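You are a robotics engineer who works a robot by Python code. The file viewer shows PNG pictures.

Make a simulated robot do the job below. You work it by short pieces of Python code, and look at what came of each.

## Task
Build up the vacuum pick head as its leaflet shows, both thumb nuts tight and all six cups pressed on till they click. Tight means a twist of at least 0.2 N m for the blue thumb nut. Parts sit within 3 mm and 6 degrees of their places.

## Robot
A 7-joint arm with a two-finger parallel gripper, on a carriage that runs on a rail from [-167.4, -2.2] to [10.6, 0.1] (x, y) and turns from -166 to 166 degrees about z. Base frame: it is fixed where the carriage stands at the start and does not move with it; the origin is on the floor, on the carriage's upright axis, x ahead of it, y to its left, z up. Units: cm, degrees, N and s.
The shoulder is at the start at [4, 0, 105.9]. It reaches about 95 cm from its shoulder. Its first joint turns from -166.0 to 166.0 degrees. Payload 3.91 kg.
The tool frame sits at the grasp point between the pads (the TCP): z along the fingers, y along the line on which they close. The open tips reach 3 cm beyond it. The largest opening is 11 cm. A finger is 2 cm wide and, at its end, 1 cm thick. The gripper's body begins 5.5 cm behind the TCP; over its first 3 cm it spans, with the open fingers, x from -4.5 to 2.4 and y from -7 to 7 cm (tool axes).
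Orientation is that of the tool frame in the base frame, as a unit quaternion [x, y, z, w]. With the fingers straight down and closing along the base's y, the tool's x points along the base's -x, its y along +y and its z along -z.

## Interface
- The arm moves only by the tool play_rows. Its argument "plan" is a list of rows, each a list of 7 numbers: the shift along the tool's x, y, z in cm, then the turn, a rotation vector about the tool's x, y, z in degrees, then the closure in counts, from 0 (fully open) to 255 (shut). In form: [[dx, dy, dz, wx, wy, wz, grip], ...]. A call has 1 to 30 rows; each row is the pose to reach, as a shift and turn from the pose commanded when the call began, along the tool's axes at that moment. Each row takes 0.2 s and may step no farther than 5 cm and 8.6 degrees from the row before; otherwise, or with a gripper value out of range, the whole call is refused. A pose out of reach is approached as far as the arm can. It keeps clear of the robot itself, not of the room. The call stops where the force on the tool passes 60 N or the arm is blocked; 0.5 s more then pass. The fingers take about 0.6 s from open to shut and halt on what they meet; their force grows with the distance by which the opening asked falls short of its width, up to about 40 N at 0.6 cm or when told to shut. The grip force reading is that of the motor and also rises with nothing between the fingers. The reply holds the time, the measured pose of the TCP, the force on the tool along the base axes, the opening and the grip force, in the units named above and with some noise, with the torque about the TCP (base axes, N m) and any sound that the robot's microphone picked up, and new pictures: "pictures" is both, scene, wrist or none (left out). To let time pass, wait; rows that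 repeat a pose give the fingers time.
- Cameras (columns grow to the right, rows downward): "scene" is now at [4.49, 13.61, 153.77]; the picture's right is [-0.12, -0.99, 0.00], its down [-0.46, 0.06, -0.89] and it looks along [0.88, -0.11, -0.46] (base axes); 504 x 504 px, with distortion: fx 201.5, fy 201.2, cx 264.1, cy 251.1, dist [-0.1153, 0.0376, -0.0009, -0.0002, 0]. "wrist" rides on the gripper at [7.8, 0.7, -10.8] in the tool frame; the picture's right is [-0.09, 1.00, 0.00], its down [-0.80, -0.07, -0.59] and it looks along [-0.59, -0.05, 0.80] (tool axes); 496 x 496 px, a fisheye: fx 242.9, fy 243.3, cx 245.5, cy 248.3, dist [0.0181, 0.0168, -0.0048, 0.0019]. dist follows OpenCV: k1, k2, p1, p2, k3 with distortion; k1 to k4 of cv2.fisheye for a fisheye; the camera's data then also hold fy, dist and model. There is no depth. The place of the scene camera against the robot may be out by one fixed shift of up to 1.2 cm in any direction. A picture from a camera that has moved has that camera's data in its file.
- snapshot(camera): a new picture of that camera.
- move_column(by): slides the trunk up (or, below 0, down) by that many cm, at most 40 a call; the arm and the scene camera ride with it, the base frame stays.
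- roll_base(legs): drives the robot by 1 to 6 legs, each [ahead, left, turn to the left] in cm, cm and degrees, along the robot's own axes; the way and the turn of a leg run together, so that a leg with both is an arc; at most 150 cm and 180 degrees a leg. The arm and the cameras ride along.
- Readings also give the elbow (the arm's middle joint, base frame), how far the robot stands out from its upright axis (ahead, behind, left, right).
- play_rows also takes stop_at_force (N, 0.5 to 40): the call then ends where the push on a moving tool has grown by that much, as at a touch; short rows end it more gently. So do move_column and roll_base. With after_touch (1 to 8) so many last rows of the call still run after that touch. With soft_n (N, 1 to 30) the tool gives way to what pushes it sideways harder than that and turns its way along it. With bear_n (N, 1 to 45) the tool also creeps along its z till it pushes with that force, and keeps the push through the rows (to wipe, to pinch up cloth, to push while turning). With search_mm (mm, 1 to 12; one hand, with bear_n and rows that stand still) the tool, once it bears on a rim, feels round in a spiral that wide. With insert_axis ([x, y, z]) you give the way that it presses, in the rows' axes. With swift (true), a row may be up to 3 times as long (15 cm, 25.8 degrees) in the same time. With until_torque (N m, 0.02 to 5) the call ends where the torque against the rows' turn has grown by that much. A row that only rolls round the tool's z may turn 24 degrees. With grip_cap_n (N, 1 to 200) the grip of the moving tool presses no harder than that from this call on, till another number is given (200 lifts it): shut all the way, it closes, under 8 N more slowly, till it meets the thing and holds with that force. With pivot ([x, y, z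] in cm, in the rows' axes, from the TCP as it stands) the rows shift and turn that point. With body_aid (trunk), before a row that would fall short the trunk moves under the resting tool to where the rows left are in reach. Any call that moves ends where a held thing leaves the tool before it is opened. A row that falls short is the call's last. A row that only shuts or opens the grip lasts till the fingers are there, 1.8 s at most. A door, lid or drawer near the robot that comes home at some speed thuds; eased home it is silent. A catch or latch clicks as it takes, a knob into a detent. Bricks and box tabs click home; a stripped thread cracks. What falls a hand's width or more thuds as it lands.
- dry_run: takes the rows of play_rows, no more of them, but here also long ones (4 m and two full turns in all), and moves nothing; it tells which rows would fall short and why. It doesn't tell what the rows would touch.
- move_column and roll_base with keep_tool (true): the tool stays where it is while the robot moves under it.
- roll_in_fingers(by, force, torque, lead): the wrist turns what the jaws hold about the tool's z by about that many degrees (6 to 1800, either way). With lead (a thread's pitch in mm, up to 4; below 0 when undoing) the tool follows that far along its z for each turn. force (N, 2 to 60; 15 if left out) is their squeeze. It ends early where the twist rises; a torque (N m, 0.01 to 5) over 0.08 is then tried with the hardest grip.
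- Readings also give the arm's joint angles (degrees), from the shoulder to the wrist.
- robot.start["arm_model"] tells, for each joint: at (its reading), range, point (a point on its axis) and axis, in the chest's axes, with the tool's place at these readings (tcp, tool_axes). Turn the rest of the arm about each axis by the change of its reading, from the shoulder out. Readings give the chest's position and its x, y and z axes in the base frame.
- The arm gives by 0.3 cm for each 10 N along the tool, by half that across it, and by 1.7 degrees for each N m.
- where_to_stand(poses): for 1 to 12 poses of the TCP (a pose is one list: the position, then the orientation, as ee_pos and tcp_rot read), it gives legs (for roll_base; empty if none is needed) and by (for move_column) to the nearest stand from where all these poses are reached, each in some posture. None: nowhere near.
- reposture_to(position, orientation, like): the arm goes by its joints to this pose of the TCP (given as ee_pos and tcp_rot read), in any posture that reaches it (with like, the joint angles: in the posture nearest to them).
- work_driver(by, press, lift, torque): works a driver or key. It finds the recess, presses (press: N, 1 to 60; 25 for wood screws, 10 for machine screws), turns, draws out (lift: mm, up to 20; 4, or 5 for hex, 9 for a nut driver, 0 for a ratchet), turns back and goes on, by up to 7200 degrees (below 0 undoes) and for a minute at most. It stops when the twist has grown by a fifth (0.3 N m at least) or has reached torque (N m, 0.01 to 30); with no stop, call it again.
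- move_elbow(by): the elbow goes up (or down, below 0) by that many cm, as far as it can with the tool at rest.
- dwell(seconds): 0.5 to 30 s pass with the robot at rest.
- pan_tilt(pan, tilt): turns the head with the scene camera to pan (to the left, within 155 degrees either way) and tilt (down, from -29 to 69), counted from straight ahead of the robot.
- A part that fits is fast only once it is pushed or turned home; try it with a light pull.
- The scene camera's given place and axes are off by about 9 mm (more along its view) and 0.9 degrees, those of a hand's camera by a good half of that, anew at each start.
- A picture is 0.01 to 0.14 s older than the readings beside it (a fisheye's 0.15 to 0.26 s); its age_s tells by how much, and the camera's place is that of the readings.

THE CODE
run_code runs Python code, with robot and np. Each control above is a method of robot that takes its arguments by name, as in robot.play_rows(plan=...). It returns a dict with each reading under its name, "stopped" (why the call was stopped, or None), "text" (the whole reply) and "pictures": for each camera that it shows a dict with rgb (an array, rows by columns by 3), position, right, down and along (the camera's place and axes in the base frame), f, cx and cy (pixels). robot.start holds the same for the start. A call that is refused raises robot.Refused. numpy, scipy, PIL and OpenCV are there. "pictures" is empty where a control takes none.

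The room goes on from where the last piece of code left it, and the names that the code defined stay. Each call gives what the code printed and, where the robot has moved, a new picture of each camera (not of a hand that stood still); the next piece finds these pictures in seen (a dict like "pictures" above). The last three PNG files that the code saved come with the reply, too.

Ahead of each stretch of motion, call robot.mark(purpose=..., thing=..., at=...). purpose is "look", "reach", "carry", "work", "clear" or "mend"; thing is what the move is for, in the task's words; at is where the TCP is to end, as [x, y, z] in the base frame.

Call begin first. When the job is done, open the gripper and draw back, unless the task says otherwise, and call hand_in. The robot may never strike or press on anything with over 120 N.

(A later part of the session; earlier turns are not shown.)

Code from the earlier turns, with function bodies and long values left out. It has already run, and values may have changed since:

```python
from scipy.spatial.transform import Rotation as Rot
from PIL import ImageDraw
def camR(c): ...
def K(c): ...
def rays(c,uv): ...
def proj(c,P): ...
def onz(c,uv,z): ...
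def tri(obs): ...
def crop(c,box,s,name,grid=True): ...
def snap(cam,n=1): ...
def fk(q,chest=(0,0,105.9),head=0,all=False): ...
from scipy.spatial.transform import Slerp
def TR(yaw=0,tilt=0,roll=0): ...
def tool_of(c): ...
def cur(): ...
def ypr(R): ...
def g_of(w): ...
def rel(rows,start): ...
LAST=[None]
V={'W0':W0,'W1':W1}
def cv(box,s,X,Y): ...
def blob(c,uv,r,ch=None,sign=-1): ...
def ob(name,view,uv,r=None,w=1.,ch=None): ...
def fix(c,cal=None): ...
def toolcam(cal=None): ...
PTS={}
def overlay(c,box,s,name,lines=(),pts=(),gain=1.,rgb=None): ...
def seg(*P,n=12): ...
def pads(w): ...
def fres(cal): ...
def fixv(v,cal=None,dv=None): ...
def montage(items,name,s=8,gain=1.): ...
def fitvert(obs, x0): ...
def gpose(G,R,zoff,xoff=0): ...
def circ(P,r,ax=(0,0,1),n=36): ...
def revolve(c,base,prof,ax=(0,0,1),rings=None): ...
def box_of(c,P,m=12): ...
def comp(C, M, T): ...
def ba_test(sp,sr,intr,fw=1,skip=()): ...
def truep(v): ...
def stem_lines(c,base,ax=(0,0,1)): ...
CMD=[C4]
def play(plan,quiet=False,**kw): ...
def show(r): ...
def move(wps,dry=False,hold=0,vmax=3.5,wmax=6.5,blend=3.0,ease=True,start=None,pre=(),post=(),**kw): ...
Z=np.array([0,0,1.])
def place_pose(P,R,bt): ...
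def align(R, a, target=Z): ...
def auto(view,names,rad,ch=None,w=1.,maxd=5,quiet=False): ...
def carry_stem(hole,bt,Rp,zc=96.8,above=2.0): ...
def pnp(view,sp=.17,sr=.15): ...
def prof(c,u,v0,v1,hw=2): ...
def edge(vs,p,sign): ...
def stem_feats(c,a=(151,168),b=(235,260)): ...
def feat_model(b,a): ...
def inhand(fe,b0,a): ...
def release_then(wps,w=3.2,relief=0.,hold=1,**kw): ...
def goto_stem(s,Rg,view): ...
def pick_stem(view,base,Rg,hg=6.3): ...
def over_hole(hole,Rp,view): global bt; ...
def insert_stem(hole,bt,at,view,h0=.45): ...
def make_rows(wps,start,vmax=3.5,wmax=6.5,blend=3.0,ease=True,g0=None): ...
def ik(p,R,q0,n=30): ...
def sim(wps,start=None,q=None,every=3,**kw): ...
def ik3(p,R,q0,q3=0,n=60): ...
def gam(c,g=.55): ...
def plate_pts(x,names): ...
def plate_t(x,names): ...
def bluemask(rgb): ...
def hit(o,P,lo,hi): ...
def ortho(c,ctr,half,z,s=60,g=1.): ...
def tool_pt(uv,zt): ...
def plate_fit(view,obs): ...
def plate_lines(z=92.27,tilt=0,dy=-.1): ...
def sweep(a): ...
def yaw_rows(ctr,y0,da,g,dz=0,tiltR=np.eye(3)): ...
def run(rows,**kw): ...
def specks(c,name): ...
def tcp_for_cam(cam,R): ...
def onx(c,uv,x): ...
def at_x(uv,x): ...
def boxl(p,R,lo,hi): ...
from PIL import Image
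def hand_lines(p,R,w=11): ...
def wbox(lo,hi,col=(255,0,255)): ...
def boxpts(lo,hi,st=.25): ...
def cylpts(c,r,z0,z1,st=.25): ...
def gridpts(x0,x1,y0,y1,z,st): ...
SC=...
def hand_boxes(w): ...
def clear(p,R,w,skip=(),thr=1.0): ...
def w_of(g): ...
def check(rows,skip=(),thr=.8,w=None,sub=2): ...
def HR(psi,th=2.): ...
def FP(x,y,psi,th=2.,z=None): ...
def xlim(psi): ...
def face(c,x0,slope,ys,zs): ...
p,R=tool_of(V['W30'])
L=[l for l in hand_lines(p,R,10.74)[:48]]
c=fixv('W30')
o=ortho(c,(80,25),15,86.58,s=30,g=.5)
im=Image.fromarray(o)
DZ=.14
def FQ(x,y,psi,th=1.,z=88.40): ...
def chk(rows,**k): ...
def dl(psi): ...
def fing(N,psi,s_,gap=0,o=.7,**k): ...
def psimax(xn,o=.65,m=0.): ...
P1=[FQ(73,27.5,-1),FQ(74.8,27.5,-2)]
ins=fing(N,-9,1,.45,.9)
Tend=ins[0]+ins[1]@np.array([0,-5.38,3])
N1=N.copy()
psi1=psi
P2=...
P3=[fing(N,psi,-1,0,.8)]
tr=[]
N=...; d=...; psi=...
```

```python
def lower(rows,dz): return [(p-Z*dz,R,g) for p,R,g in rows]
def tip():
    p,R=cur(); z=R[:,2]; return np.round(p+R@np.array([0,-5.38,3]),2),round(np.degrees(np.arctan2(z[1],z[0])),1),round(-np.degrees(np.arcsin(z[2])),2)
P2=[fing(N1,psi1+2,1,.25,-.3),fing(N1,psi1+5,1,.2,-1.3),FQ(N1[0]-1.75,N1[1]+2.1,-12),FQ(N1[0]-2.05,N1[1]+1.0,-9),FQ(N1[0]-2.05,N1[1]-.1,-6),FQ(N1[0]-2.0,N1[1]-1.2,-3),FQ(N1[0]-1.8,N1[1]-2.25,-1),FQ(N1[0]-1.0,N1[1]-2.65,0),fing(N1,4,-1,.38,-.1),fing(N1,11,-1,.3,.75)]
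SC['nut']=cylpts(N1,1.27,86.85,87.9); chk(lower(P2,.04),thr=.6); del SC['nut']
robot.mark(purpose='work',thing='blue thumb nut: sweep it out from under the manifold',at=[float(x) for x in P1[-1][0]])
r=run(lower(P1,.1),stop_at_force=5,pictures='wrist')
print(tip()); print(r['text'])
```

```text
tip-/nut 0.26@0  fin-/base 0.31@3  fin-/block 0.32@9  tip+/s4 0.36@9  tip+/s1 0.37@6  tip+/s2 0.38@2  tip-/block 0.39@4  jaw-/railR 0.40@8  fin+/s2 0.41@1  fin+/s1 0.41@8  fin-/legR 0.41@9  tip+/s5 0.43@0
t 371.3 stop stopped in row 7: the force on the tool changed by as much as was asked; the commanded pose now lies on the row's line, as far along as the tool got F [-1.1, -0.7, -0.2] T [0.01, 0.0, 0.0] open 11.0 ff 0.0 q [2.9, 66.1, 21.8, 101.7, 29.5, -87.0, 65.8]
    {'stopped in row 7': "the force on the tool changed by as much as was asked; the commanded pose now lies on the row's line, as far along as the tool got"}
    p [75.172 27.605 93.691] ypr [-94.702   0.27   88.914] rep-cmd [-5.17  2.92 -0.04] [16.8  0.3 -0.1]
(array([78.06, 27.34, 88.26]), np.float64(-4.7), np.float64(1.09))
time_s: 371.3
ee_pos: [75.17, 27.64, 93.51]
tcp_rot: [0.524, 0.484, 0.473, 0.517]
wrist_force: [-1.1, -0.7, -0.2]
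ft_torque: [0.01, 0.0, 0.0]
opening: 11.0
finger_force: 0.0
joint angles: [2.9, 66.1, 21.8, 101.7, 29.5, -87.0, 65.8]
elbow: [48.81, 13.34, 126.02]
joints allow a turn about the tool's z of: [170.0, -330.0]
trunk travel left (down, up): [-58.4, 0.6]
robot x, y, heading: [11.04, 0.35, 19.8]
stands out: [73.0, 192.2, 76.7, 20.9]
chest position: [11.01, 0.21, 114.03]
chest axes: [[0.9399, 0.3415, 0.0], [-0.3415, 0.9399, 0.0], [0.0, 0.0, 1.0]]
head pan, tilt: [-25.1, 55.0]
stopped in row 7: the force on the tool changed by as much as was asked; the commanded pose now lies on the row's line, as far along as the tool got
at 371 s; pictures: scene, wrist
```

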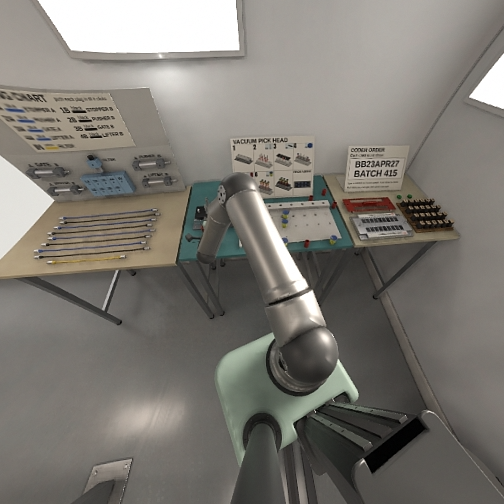

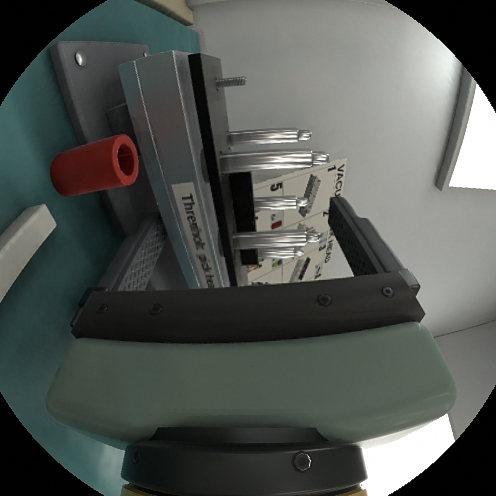

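```python
V['W31']=snap('wrist',3); c=fixv('W31'); p,R=tool_of(V['W31'])
print([round(robot.snapshot(camera='wrist').get('opening',np.nan),2) for i in range(3)])
print([tip()[0].tolist() for i in range(5)])
L=[(seg((75.52,15,86.58),(75.45,39.4,86.58),n=30),(255,255,0)),(seg((75.52,15,86.0),(75.45,39.4,86.0),n=30),(255,255,0)),(seg((76.6,12.5,88.8),(76.45,37.6,88.8),n=30),(0,255,0))]
L+=[l for l in hand_lines(p,R,10.78)[24:48]]
overlay(c,(80,180,200,300),9,'m5.png',L,rgb=gam(c,.5))
overlay(c,(80,180,200,300),9,'m6.png',[],rgb=gam(c,.5))
zs=np.arange(85.3,93,.02)
for x0,lab in((75.52,'base front'),(76.53,'block front')):
    for y0,y1 in((27,31),(29,31.5),(36,37.2)):
        im=face(c,x0,-.007,np.arange(y0,y1,.1),zs).mean(1); g=np.linalg.norm(np.gradient(im,axis=0),axis=1)
        pk=[i for i in range(2,len(g)-2) if g[i]==g[max(0,i-6):i+7].max() and g[i]>1.2]
        print(lab,(y0,y1),[(round(float(zs[i]),2),round(float(g[i]),1)) for i in pk if (zs[i]<87.2 if x0<76 else 88<zs[i]<91.8)])
```

```text
[nan, nan, nan]
[[78.06, 27.34, 88.26], [78.06, 27.34, 88.26], [78.06, 27.34, 88.26], [78.06, 27.34, 88.26], [78.06, 27.34, 88.26]]
base front (27, 31) [(86.7, 2.1)]
base front (29, 31.5) [(86.68, 3.5)]
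base front (36, 37.2) [(85.9, 2.3), (86.18, 4.8), (86.66, 8.5), (86.96, 2.1)]
block front (27, 31) [(88.88, 11.2), (89.68, 10.6), (90.06, 12.2), (90.44, 11.7), (90.9, 9.5), (91.08, 5.9), (91.26, 10.8), (91.52, 13.5)]
block front (29, 31.5) [(88.88, 11.8), (89.68, 10.3), (90.04, 12.7), (90.44, 7.7), (90.88, 3.9), (91.08, 8.5), (91.26, 11.0), (91.52, 13.4)]
block front (36, 37.2) [(88.86, 11.7), (89.68, 37.1), (91.52, 36.8)]
at 371 s; pictures: m5.png, m6.png
```

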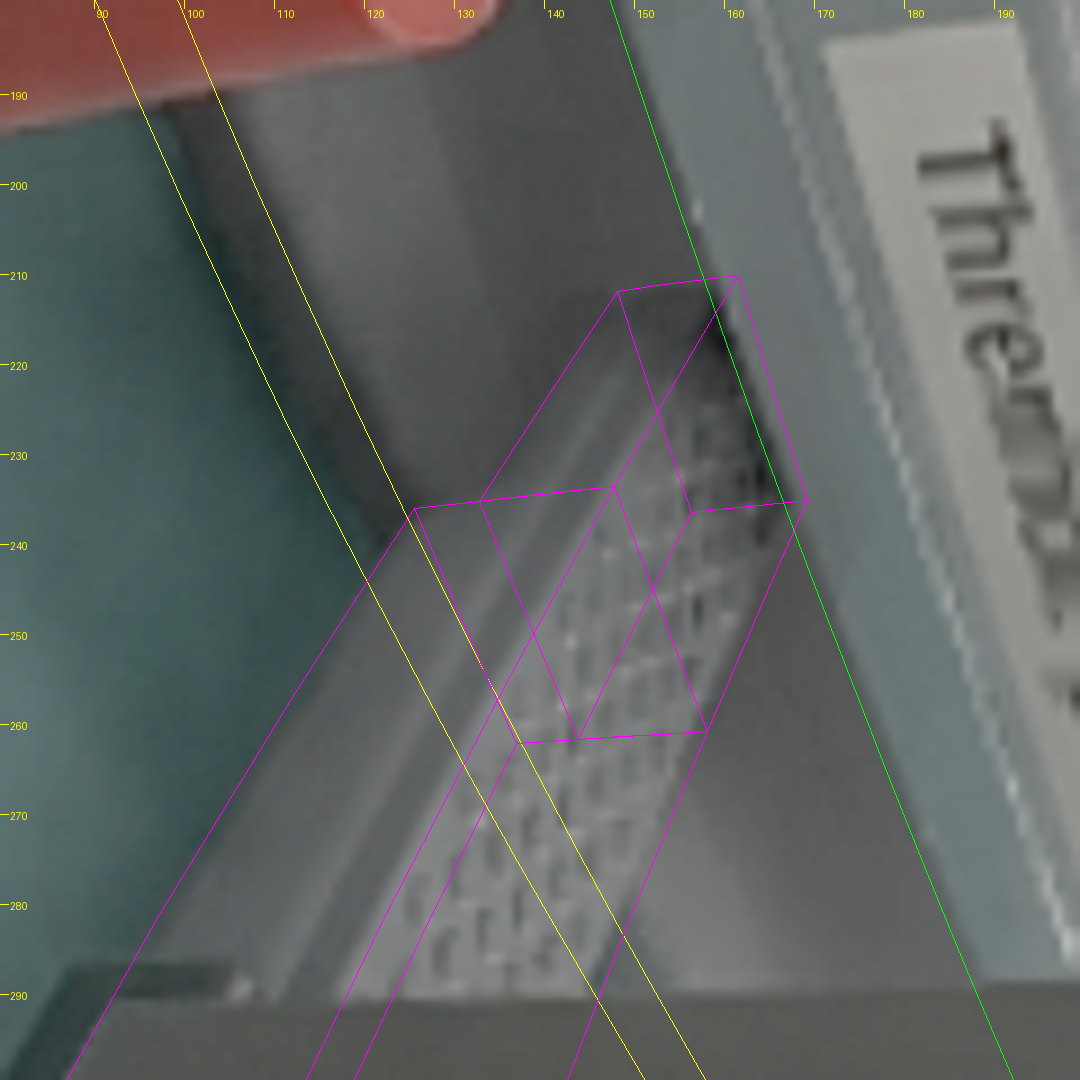

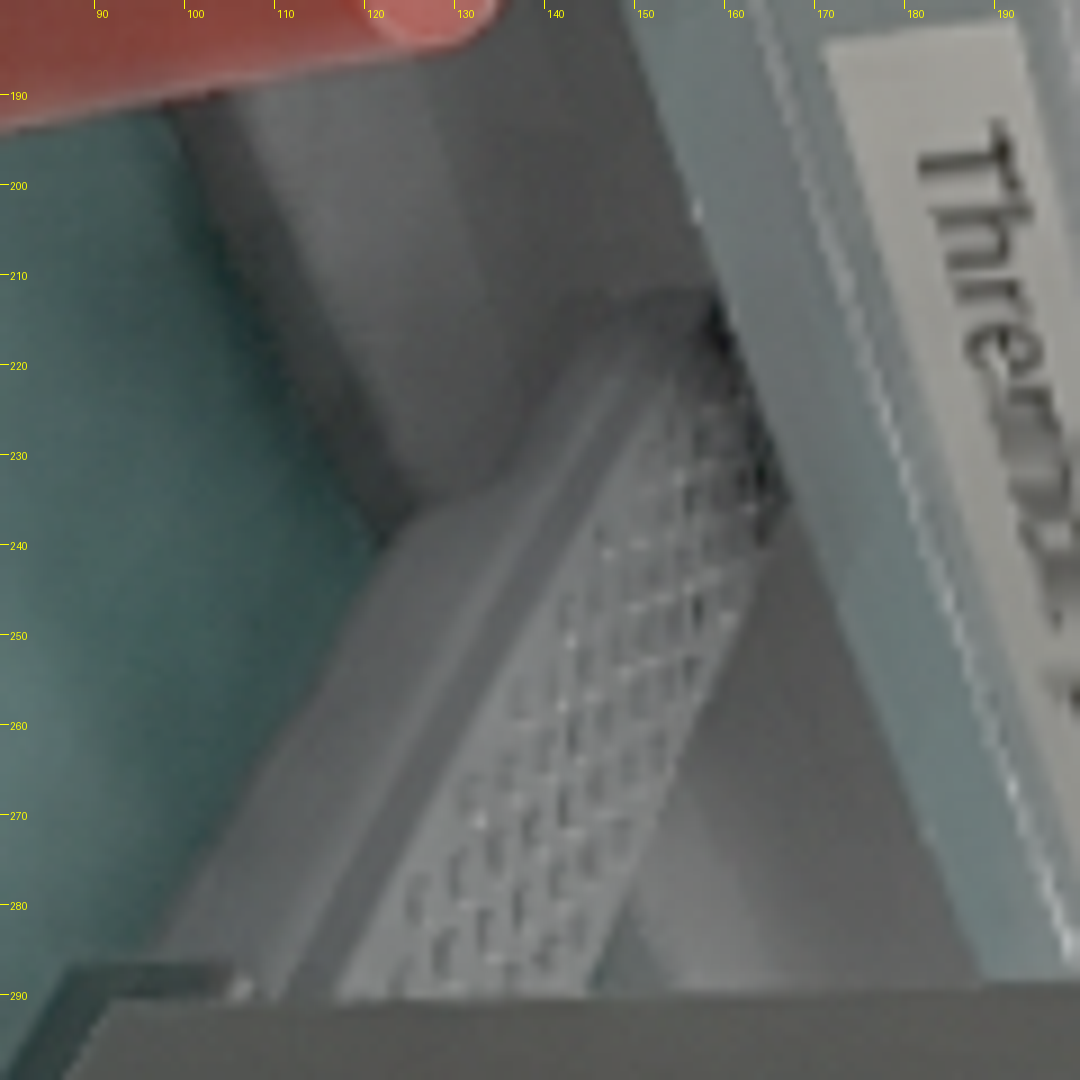

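```python
rest=[FQ(78.0,27.34,-4.7,z=88.56)]+lower(P1[5:],-.16)
print([np.round(p+R@np.array([0,-5.38,3]),2).tolist() for p,R,g in rest[:4]])
r=run(rest,stop_at_force=5,pictures='wrist')
print(tip())
```

```text
[[78.0, 27.34, 88.56], [78.38, 27.37, 88.56], [79.28, 27.34, 88.56], [80.18, 27.31, 88.56]]
t 375.7 stop None F [0.0, 0.2, 0.1] T [-0.04, -0.01, 0.03] open 11.0 ff 0.1 q [2.8, 70.6, 23.4, 86.5, 43.1, -87.2, 58.0]
    p [80.311 24.736 94.158] ypr [-111.528   -0.349   89.128] rep-cmd [-0.03  0.05  0.17] [-0.  -0.3  0.1]
(array([83.04, 23.7 , 88.73]), np.float64(-21.5), np.float64(0.87))
at 376 s; pictures: scene, wrist
```

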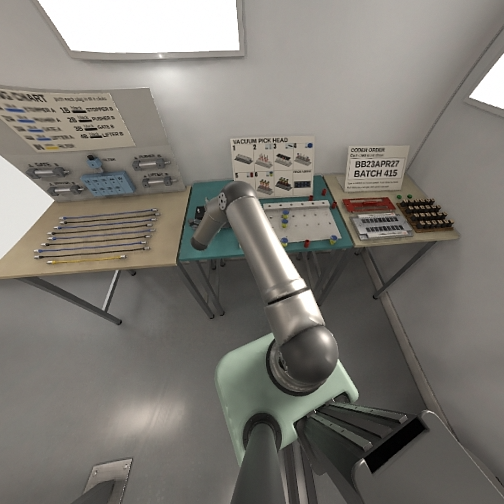

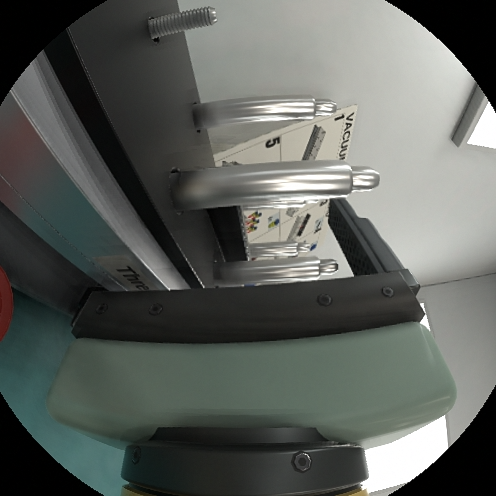

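```python
zc=88.47
A=[fing(N1,psi1+2,1,.25,-.2,z=zc),fing(N1,psi1+5,1,.25,-1.3,z=zc),FQ(79.6,24.1,-12,z=zc),FQ(78.6,23.5,-8,z=zc),FQ(77.8,22.7,-4,z=zc),FQ(77.3,21.8,-1,z=zc),FQ(77.2,21.4,0,z=zc)]
DZ=.17; SC['nut']=cylpts(N1,1.27,86.85,87.9); chk(A,thr=.7); del SC['nut']
robot.mark(purpose='reach',thing='blue thumb nut: its right side, under the manifold',at=[float(x) for x in fing(N1,11,-1,.3,.75,z=zc)[0]])
r=run(A+[A[-1]]*2,stop_at_force=5,pictures='wrist')
print(tip())
V['W32']=snap('wrist',3); c=fixv('W32'); p,R=tool_of(V['W32'])
def gapz(c,yr=((23,26),(27,31))):
    zs=np.arange(85.3,93,.02)
    for x0,lab in((75.52,'base front'),(76.53,'block front')):
        for y0,y1 in yr:
            im=face(c,x0,-.007,np.arange(y0,y1,.1),zs).mean(1); g=np.linalg.norm(np.gradient(im,axis=0),axis=1)
            pk=[i for i in range(2,len(g)-2) if g[i]==g[max(0,i-6):i+7].max() and g[i]>1.2]
            print(lab,(y0,y1),[(round(float(zs[i]),2),round(float(g[i]),1)) for i in pk if (zs[i]<87.2 if x0<76 else 88<zs[i]<89.9)])
gapz(c)
def orth(c,ctr,half,z,name,s=50,g=.45,marks=()):
    im=Image.fromarray(ortho(c,ctr,half,z,s=s,g=g)); d=ImageDraw.Draw(im); n=im.width
    for x in range(int(ctr[0]-half)+1,int(ctr[0]+half)+1): Y=(ctr[0]+half-x)*s; d.line([0,Y,12,Y],fill=(255,255,0)); d.text((14,Y-5),str(x),fill=(255,255,0))
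    for y in range(int(ctr[1]-half)+1,int(ctr[1]+half)+1): X=(ctr[1]+half-y)*s; d.line([X,n-15,X,n],fill=(255,255,0)); d.text((X+2,n-28),str(y),fill=(255,255,0))
    for (x,y),rr in marks: X=(ctr[1]+half-y)*s;Y=(ctr[0]+half-x)*s; d.ellipse([X-rr*s,Y-rr*s,X+rr*s,Y+rr*s],outline=(255,0,0))
    im.save(name)
orth(c,(80,24),8,86.66,'m6.png',marks=[(N1,.75)])
```

```text
fin-/block 0.25@0  tip-/nut 0.25@0  tip-/block 0.31@3  fin-/base 0.39@2  tip+/s2 0.45@3  tip+/s5 0.46@0  fin+/s2 0.49@1
t 379.5 stop None F [-0.4, 0.5, 0.6] T [0.0, 0.05, 0.04] open 11.0 ff 0.0 q [7.9, 62.7, 17.1, 111.3, 19.6, -87.8, 73.8]
    {'mean force': [-0.43, -0.03, -0.22]}
    p [74.133 21.47  93.832] ypr [-89.98   -0.424  89.309] rep-cmd [-0.16  0.07 -0.07] [ 0.  -0.4  0.3]
(array([77.07, 21.51, 88.42]), np.float64(0.0), np.float64(0.69))
base front (23, 26) [(85.78, 1.5), (86.06, 2.9), (86.62, 4.2)]
base front (27, 31) [(85.82, 1.9), (86.06, 6.3), (86.62, 7.2), (86.9, 1.7)]
block front (23, 26) [(88.56, 2.6), (88.82, 13.3), (89.72, 12.3)]
block front (27, 31) [(88.82, 16.9), (89.62, 25.8)]
at 380 s; pictures: scene, wrist, m6.png
```

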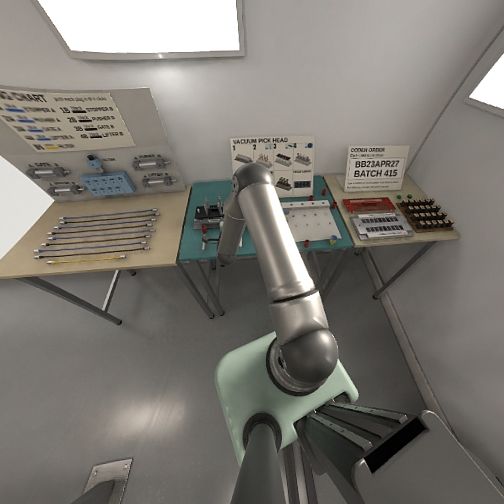

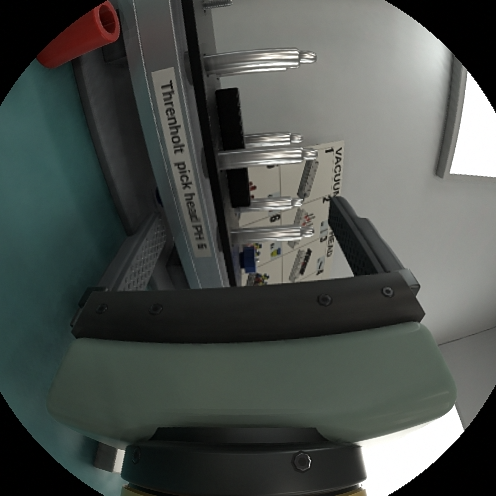

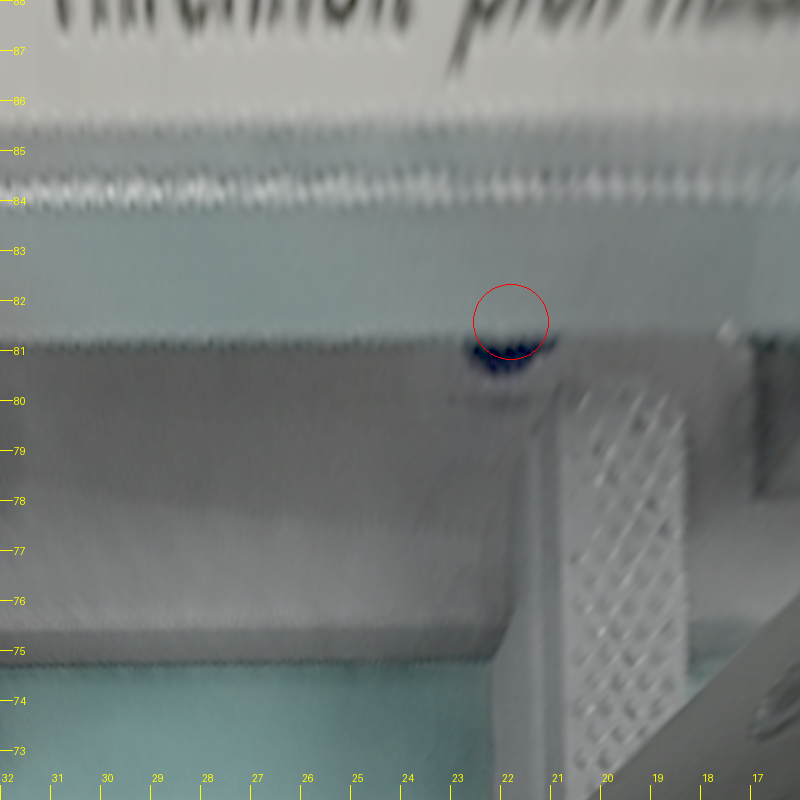

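```python
zc=88.55
N=np.array([81.38,21.92]); N1=N.copy()
B=[FQ(77.7,20.6,0,z=zc),FQ(78.5,19.8,0,z=zc),FQ(79.5,19.35,0,z=zc),FQ(80.5,19.25,1.5,z=zc),fing(N,7,-1,.38,-.05,z=zc),fing(N,13,-1,.28,.85,z=zc)]
SC['nut']=cylpts(N,1.27,86.85,87.9); DZ=.17+.08; chk(B,thr=.6); del SC['nut']
psi=17; P3=[fing(N,psi,-1,0,.9,z=zc)]
while N[0]>76.75:
    pn=min(psi+3.5,psimax(N[0]-.3*np.sin(np.radians(psi)),o=.7)); d,l=dl((psi+pn)/2+2); psi=pn; N=N+l*.55
    th=np.interp(psi,[30,55],[1,3.5]); z=zc+np.interp(psi,[30,55],[0,-.14])
    P3.append(fing(N,psi,-1,0,.78,th=th,z=z)); print(np.round(N,2),round(psi,1),end=' | ')
print(); chk(P3,thr=.7)
robot.mark(purpose='work',thing='blue thumb nut: sweep it out from under the manifold',at=[float(x) for x in P3[-1][0]])
r=run(B+P3+[P3[-1]],stop_at_force=5,pictures='wrist')
print(tip()); N2=N.copy(); psi2=psi
V['W33']=snap('wrist',3); c=fixv('W33')
orth(c,(77,26),7,88.05,'m6.png',marks=[(N2,1.27)])
```

```text
jaw-/railR 0.14@4  fin-/block 0.24@5  tip-/nut 0.26@5  tip-/block 0.31@4  fin-/base 0.39@4  tip+/s1 0.44@1  tip+/s4 0.44@5  fin-/legR 0.45@5  fin+/s1 0.49@4
[81.19 22.43] 20.5 | [80.96 22.94] 24.0 | [80.7  23.42] 27.5 | [80.42 23.89] 30.1 | [80.12 24.36] 32.2 | [79.8 24.8] 34.3 | [79.47 25.24] 36.5 | [79.12 25.67] 38.4 | [78.76 26.08] 40.5 | [78.38 26.48] 42.5 | [77.98 26.86] 44.7 | [77.58 27.23] 46.9 | [77.16 27.59] 49.1 | [76.72 27.92] 51.5 | 
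fin-/block 0.18@11  conn/block 0.26@14  tip-/block 0.31@4  fin-/base 0.38@14  black/block 0.38@4  tip+/s2 0.42@14  fin-/legR 0.43@0  jaw-/base 0.43@2  tip+/s4 0.44@0  fin+/s2 0.46@14  fin+/s1 0.51@1  wrist/r2 0.59@14  conn/plate 0.64@14
t 383.1 stop stopped in row 8: the force on the tool changed by as much as was asked; the commanded pose now lies on the row's line, as far along as the tool got F [-0.3, 0.0, 0.6] T [0.04, -0.02, 0.01] open 11.0 ff 0.1 q [13.6, 62.8, 11.1, 105.2, -2.4, -76.4, 81.1]
    {'stopped in row 8': "the force on the tool changed by as much as was asked; the commanded pose now lies on the row's line, as far along as the tool got"}
    p [79.934 19.239 93.864] ypr [-75.982  -0.466  89.348] rep-cmd [ 2.65 -5.78 -0.1 ] [-37.5  -0.5   2.5]
(array([82.77, 19.99, 88.45]), np.float64(14.0), np.float64(0.65))
at 383 s; pictures: scene, wrist, m6.png
```

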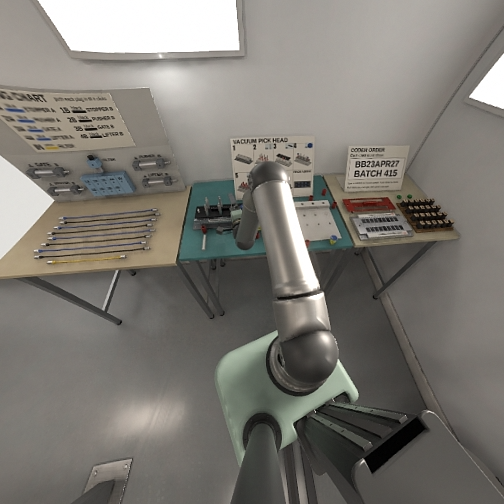

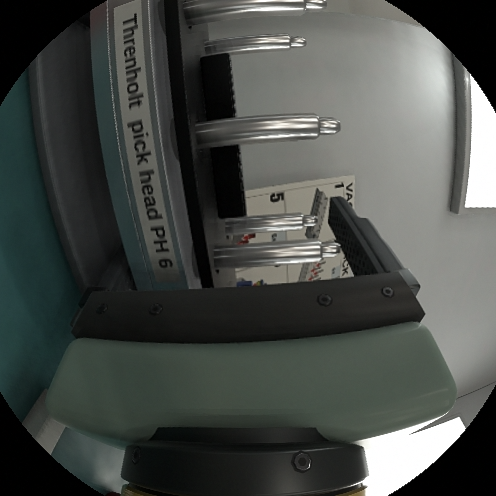

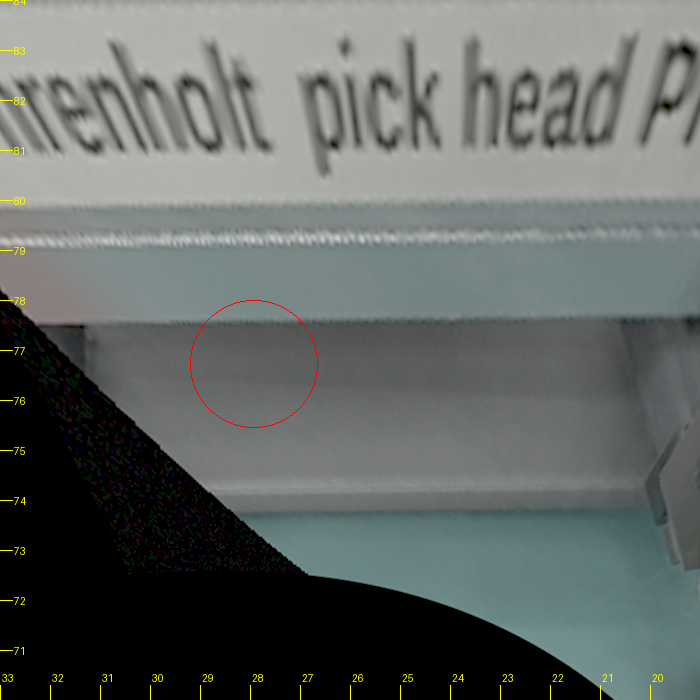

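```python
c=fixv('W33'); p,R=tool_of(V['W33'])
gapz(c,((21.5,24),(24,27),(27,30)))
L=[(seg((75.56,12,86.62),(75.45,39.4,86.62),n=40),(255,255,0)),(seg((75.56,12,86.04),(75.45,39.4,86.04),n=40),(255,255,0)),(seg((76.6,12.5,88.82),(76.45,37.6,88.82),n=40),(0,255,0))]
L+=wbox((62.7,16.15,86.0),(71.25,17.15,87.2),(0,255,255))
L+=[l for l in hand_lines(p,R,11)[24:48]]
for b in('jaw-','black'):
    lo,hi=hand_boxes(11)[b]; L+=[(l,(255,128,0)) for l in boxl(p,R,lo,hi)]
overlay(c,(10,240,170,440),6,'m5.png',L,rgb=gam(c,.45))
overlay(c,(10,240,170,440),6,'m6.png',[],rgb=gam(c,.45))
L=[]
for i in range(1,7):
    h=PTS['h%d'%i]; L.append((circ((h[0],h[1],98.75),.33),(255,0,0))); L.append((circ((h[0],h[1],97.72),.6),(0,255,0)))
overlay(c,(280,180,400,300),8,'m7.png',L+hand_lines(p,R,11)[:24],rgb=gam(c,.6))
print(LAST[0]['text'])
```

```text
base front (21.5, 24) [(85.98, 1.9), (86.16, 3.8), (86.64, 6.8), (87.0, 1.8)]
base front (24, 27) [(85.92, 2.2), (86.16, 4.4), (86.64, 7.7), (86.98, 3.0)]
base front (27, 30) [(85.94, 2.2), (86.14, 4.7), (86.6, 7.1), (86.96, 3.3)]
block front (21.5, 24) [(88.8, 14.2), (89.7, 19.4)]
block front (24, 27) [(88.8, 18.9), (89.62, 36.8)]
block front (27, 30) [(88.8, 20.4), (89.6, 34.9)]
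time_s: 383.1
ee_pos: [79.74, 19.27, 93.93]
tcp_rot: [0.44, 0.559, 0.556, 0.429]
wrist_force: [-0.3, 0.0, 0.6]
ft_torque: [0.04, -0.02, 0.01]
opening: 11.0
finger_force: 0.1
joint angles: [13.6, 62.8, 11.1, 105.2, -2.4, -76.4, 81.1]
elbow: [50.24, 6.21, 128.11]
joints allow a turn about the tool's z of: [170.0, -350.0]
trunk travel left (down, up): [-58.4, 0.6]
robot x, y, heading: [11.04, 0.35, 19.8]
stands out: [74.4, 192.2, 76.7, 20.9]
chest position: [11.01, 0.22, 114.04]
chest axes: [[0.9399, 0.3415, 0.0], [-0.3415, 0.9399, -0.0001], [0.0, 0.0001, 1.0]]
head pan, tilt: [-25.1, 55.0]
stopped in row 8: the force on the tool changed by as much as was asked; the commanded pose now lies on the row's line, as far along as the tool got
at 383 s; pictures: m5.png, m6.png, m7.png
```

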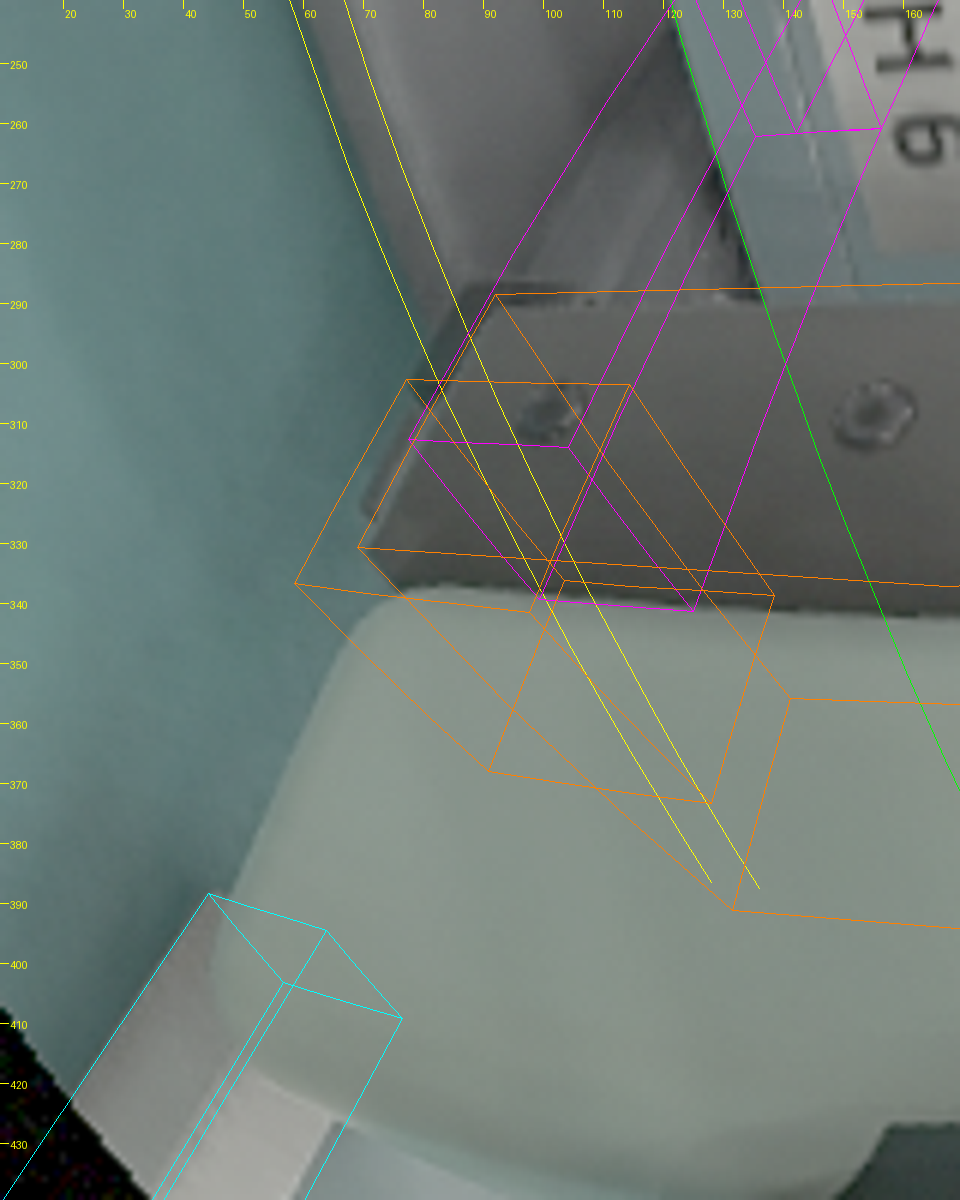

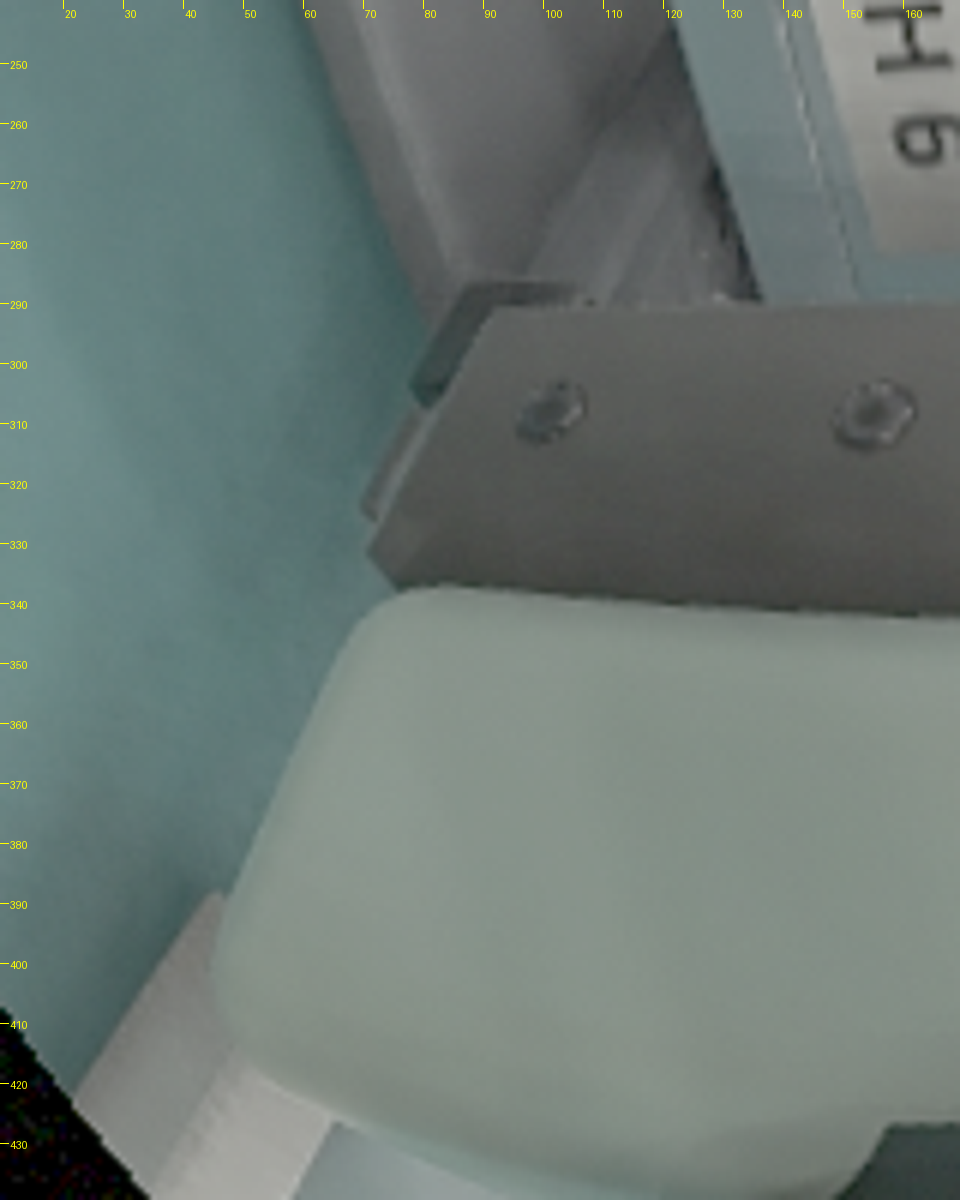

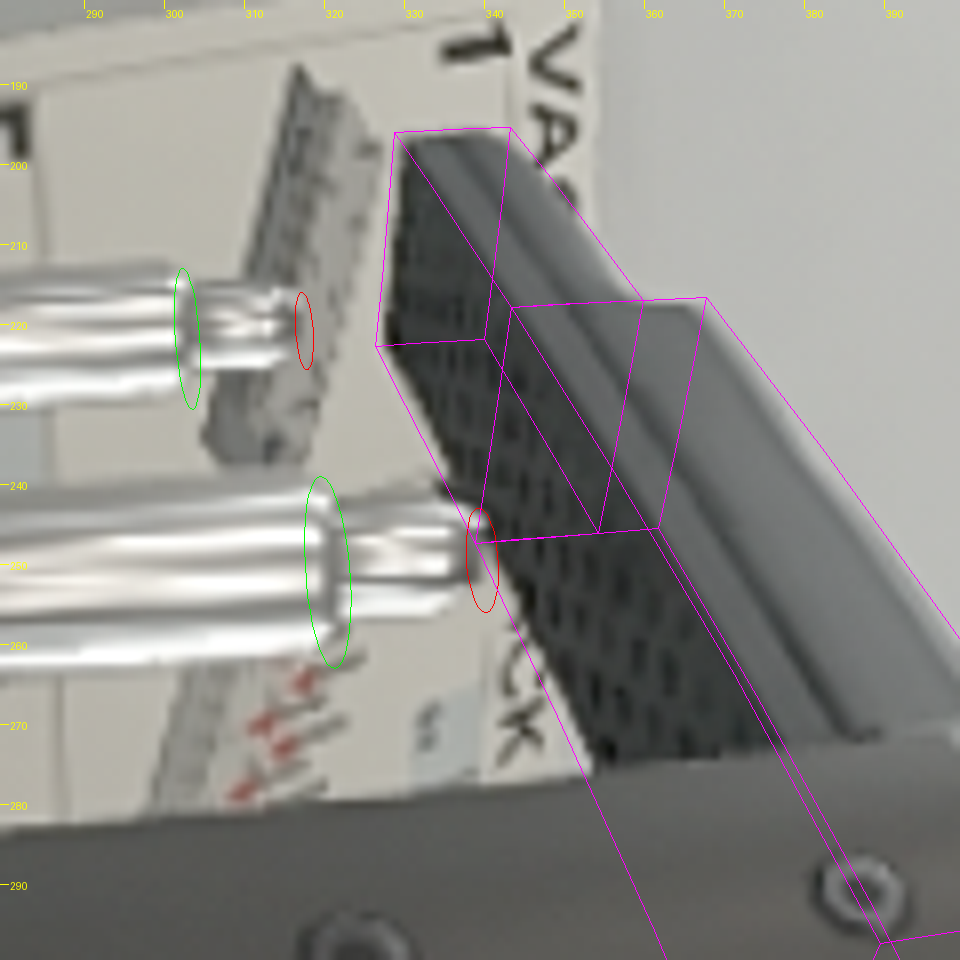

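```python
N=N1.copy()
a=fing(N,17,-1,-.1,.8,z=88.58)
print(np.round(a[0]+a[1]@np.array([0,-5.38,3]),2))
p0,R0c=CMD[0]; mid=((p0+a[0])/2+Z*.04,Slerp([0,1],Rot.from_matrix([R0c,a[1]]))(.5).as_matrix(),0)
r=run([mid,a,a,a,a],stop_at_force=14,pictures='wrist'); print(tip())
```

```text
[82.77 20.1  88.58]
t 384.2 stop None F [-1.7, 3.5, -1.5] T [0.27, 0.05, -0.12] open 11.0 ff 0.0 q [14.1, 62.5, 10.5, 105.3, -5.7, -75.4, 82.2]
    {'mean force': [-1.56, 3.48, -2.4]}
    p [79.879 19.287 94.039] ypr [-73.39   -0.142  88.983] rep-cmd [-0.12  0.04  0.03] [-0.4 -0.1 -0. ]
(array([82.66, 20.13, 88.61]), np.float64(16.6), np.float64(1.02))
at 384 s; pictures: scene, wrist
```

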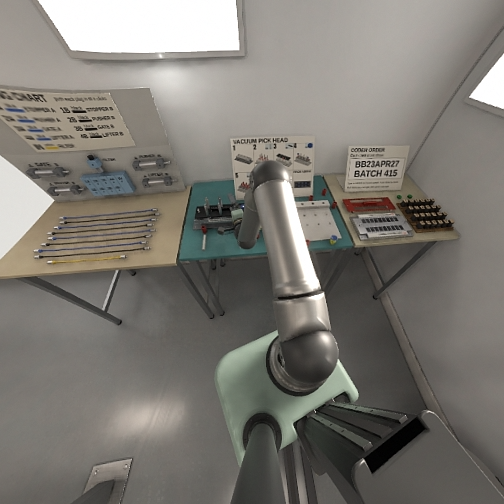

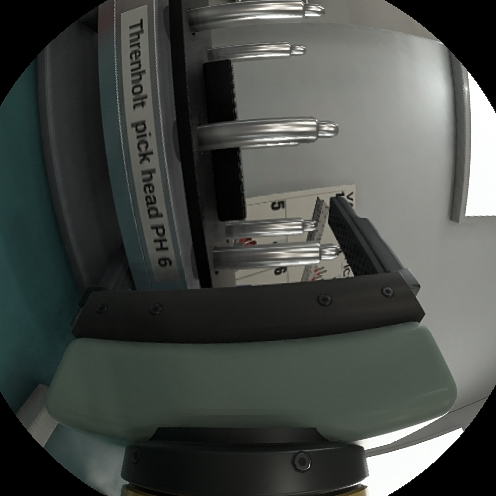

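```python
SC['legR']=boxpts((78.0,14.0,86.45),(83.7,17.72,88.65))
zc=88.55
d,l=dl(17); N=N1+l*.1; psi=17; P3=[]; i=0
while N[0]>76.75:
    pn=min(psi+[.5,3,3.5,3.5][min(i,3)],psimax(N[0]-.3*np.sin(np.radians(psi)),o=.7)); d,l=dl((psi+pn)/2+2); psi=pn; N=N+l*(.4 if i==0 else .55); i+=1
    th=np.interp(psi,[30,55],[1,3.5]); z=zc+np.interp(psi,[30,55],[0,-.16])
    P3.append(fing(N,psi,-1,0,.78,th=th,z=z)); print(np.round(N,2),round(psi,1),end=' | ')
print(); chk(P3,thr=.5)
r=run(P3+[P3[-1]],stop_at_force=6,pictures='wrist')
print(tip()); N2=N.copy(); psi2=psi
V['W34']=snap('wrist',3); c=fixv('W34')
orth(c,(77,26),7,88.05,'m6.png',marks=[(N2,1.27)])
```

```text
[81.22 22.39] 17.5 | [81.02 22.91] 20.5 | [80.8  23.41] 24.0 | [80.54 23.89] 27.5 | [80.25 24.37] 31.0 | [79.95 24.82] 33.4 | [79.62 25.26] 35.6 | [79.28 25.69] 37.6 | [78.92 26.11] 39.6 | [78.54 26.51] 41.6 | [78.16 26.91] 43.7 | [77.76 27.28] 45.9 | [77.34 27.64] 48.1 | [76.91 27.99] 50.4 | [76.47 28.31] 52.8 | 
fin-/block 0.20@10  fin-/legR 0.24@0  conn/block 0.27@14  tip-/block 0.31@1  fin-/base 0.36@14  black/block 0.38@5  tip+/s2 0.41@13  jaw-/base 0.43@3  fin+/s2 0.44@14  tip+/s4 0.46@0
t 387.6 stop None F [-0.4, 0.0, -0.8] T [0.02, 0.02, -0.02] open 11.0 ff 0.1 q [16.0, 62.7, 6.1, 99.2, -48.5, -70.4, 99.6]
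    p [77.026 25.396 93.973] ypr [-37.459   0.145  86.783] rep-cmd [-0.08 -0.04  0.03] [-0.3  0.1  0.1]
(array([78.68, 27.53, 88.43]), np.float64(52.5), np.float64(3.22))
at 388 s; pictures: scene, wrist, m6.png
```

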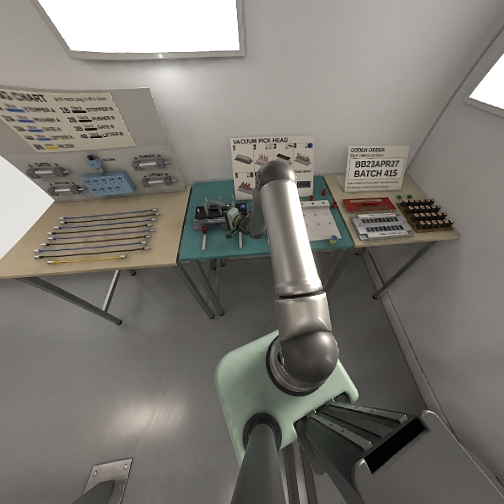

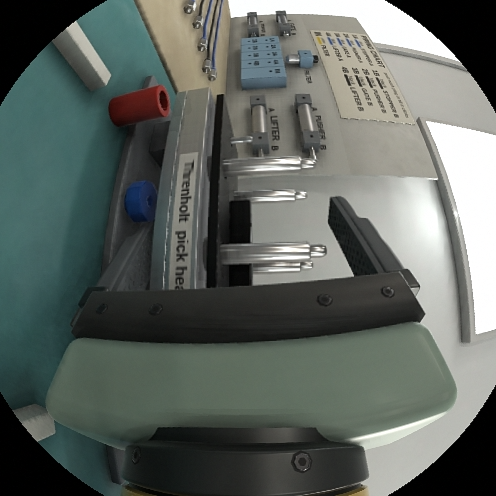

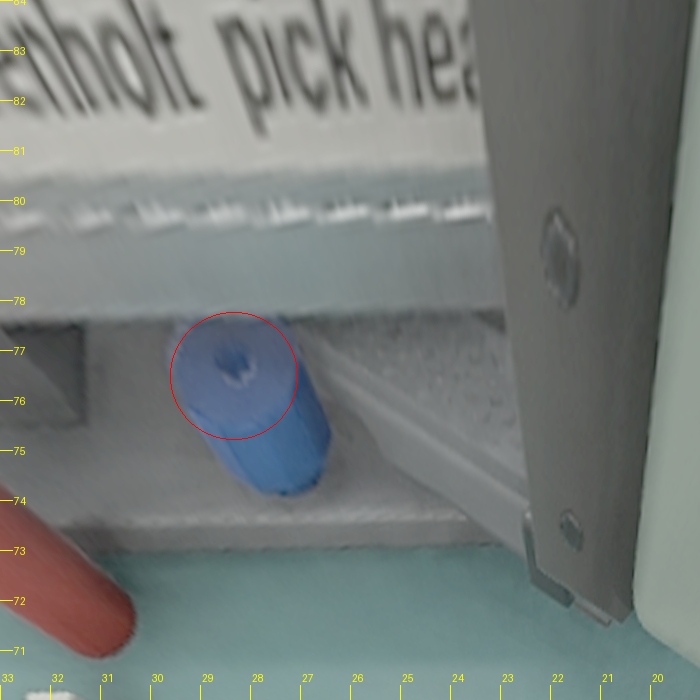

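```python
c=fixv('W34'); gapz(c,((25.5,27),(29.8,31.5)))
def nut_lines(P,a0=0,R=np.eye(3)):
    P=np.array(P,float); t=np.radians(a0+18+36*np.arange(11)); ring=np.c_[1.29*np.cos(t),1.29*np.sin(t),0*t]
    return [(P+(ring+Z*1.43)@R.T,(255,0,0)),(P+(ring+Z*.4)@R.T,(255,0,0)),(circ(P+R@Z*1.43,.31,tuple(R@Z)),(255,255,0)),(circ(P,.75,tuple(R@Z)),(255,0,255))]
overlay(c,(110,165,175,235),14,'m5.png',nut_lines((76.62,28.28,86.65),34.5),rgb=gam(c,.6))
def gp(Nc,yaw,tilt,dx=0,dz=0,w=3.3):
    R=TR(yaw,tilt); T=np.array([Nc[0],Nc[1],86.45+.42+dz])+dx*np.array([np.cos(np.radians(yaw)),np.sin(np.radians(yaw)),0])
    return (T-3*R[:,2],R,g_of(w))
for xn in(76.6,76.2):
  for yaw,tilt,dx in((0,20,-.4),(0,25,-.2),(0,30,-.1),(8,25,-.4),(16,25,-.6)):
    print(xn,yaw,tilt,dx,end=': '); check([gp((xn,28.6),yaw,tilt,dx)],thr=.6)
```

```text
base front (25.5, 27) [(86.02, 3.2), (86.5, 7.9), (86.72, 3.9), (87.06, 2.0)]
base front (29.8, 31.5) [(85.56, 1.4), (85.98, 3.5), (86.44, 5.8), (86.66, 3.2)]
block front (25.5, 27) [(88.36, 1.7), (88.72, 15.0), (89.52, 19.6), (89.9, 15.6)]
block front (29.8, 31.5) [(88.68, 15.2), (89.5, 14.6), (89.86, 13.7)]
76.6 0 20 -0.4: tip+/block -0.11@0  tip-/block -0.11@0  tip+/base 0.16@0  tip-/base 0.16@0  fin+/block 0.32@0  fin-/block 0.32@0
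76.6 0 25 -0.2: tip+/block -0.16@0  tip-/block -0.16@0  tip+/base 0.00@0  tip-/base 0.00@0  fin+/block 0.38@0  fin-/block 0.38@0
76.6 0 30 -0.1: tip+/block -0.11@0  tip-/block -0.11@0  tip+/base -0.01@0  tip-/base -0.01@0  fin+/block 0.54@0  fin-/block 0.54@0  tip+/table 0.57@0  tip-/table 0.57@0
76.6 8 25 -0.4: tip-/block -0.26@0  tip-/base 0.04@0  fin-/block 0.14@0  tip+/base 0.18@0  tip+/block 0.24@0
76.6 16 25 -0.6: tip-/block -0.34@0  fin-/block -0.07@0  tip-/base 0.01@0  tip+/base 0.35@0
76.2 0 20 -0.4: tip+/block 0.27@0  tip-/block 0.27@0  tip+/base 0.29@0  tip-/base 0.29@0
76.2 0 25 -0.2: tip+/base 0.17@0  tip-/base 0.17@0  tip+/block 0.21@0  tip-/block 0.21@0
76.2 0 30 -0.1: tip+/base 0.06@0  tip-/base 0.06@0  tip+/block 0.24@0  tip-/block 0.24@0
76.2 8 25 -0.4: tip-/block 0.06@0  tip-/base 0.10@0  tip+/base 0.35@0  fin-/block 0.53@0
76.2 16 25 -0.6: tip-/block -0.05@0  tip-/base 0.01@0  fin-/block 0.29@0  tip+/base 0.53@0
at 388 s; pictures: m5.png
```

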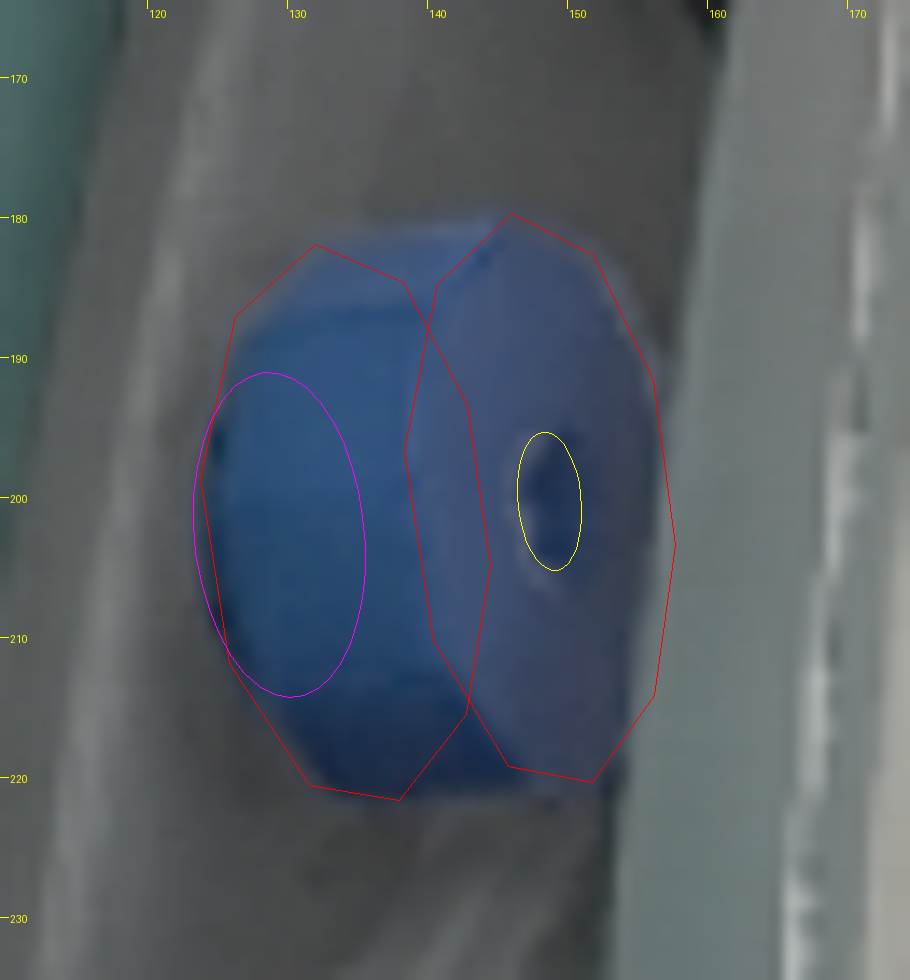

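```python
d,l=dl(55); zc2=88.42
N3=N2+l*.72
E=[fing(N2+l*.4,53.5,-1,0,.85,th=3.5,z=zc2),fing(N3,54,-1,0,.9,th=3.5,z=zc2),fing(N3,54,-1,0,.9,th=3.5,z=zc2),fing(N3,54,-1,.25,.6,th=3.5,z=zc2),fing(N3,54,-1,.4,-.8,th=3.5,z=zc2+.03),fing(N3,53,-1,.5,-2.8,th=4,z=zc2+.06),fing(N3,51,-1,.6,-5,th=6,z=zc2+.3)]
DZ=.1; SC['nut']=cylpts(N3+[.2,0],1.27,86.85,87.9); chk(E[3:],thr=.7); chk(E[:3],thr=.7,skip=('nut',))
Ng=N3+[.25,.05]; print(Ng)
G=gp(Ng,0,25,-.3,.1,3.8); pre=G[0]-G[1][:,2]*4.2
sl=Slerp([0,1],Rot.from_matrix([E[-1][1],G[1]]))
wp=[(E[-1][0]+np.array([-2.3,-.6,2.2]),sl(.16).as_matrix(),20),(np.array([69.3,24.5,97.6]),sl(.6).as_matrix(),G[2]),(np.array([71.3,28.3,96]),sl(.93).as_matrix(),G[2]),(pre,G[1],G[2])]
rows=make_rows(wp,E[-1][:2],g0=0); check(rows,thr=1.5); print(len(rows))
q,_=ik(E[-1][0],E[-1][1],LAST[0]['joint angles']); sim(wp,start=E[-1][:2],q=q)
print(robot.dry_run(plan=rel(E+rows,CMD[0]))['text'])
```

```text
tip-/nut 0.07@0  fin-/block 0.08@0  tip-/block 0.14@1  jaw-/railR 0.46@2  conn/block 0.50@0  fin-/base 0.53@0  tip+/s2 0.54@2  fin-/railR 0.69@3
fin-/block 0.06@0  tip-/block 0.17@0  conn/block 0.40@0  fin-/base 0.53@1  fin+/s2 0.69@0  tip+/s2 0.70@0
[76.131 28.777]
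tip-/block 1.24@0  fin-/railR 1.39@0  tip+/r1 1.49@16
17
0 [73.  21.1 94.8] [ 18.  56.   3. 110. -50. -71.  97.] 0.0
3 [70.8 21.2 96.7] [ 13.  46.  -1. 116. -52. -56.  95.] 0.0
6 [69.9 23.1 97.3] [  4.  39.  -4. 116. -56. -36.  95.] 0.0
9 [69.7 25.3 97.3] [ -0.  37.  -1. 112. -69. -14. 103.] 0.0
12 [71.  27.8 96.2] [ 18.  45.  33. 101. -72.  25.  89.] 0.0
15 [72.7 28.7 93.7] [ 13.  51.  32.  93. -71.  36.  82.] 0.0
16 [72.8 28.8 93.5] [ 13.  52.  32.  93. -71.  36.  82.] 0.0
every row is in reach
at 388 s; pictures: scene, wrist
```

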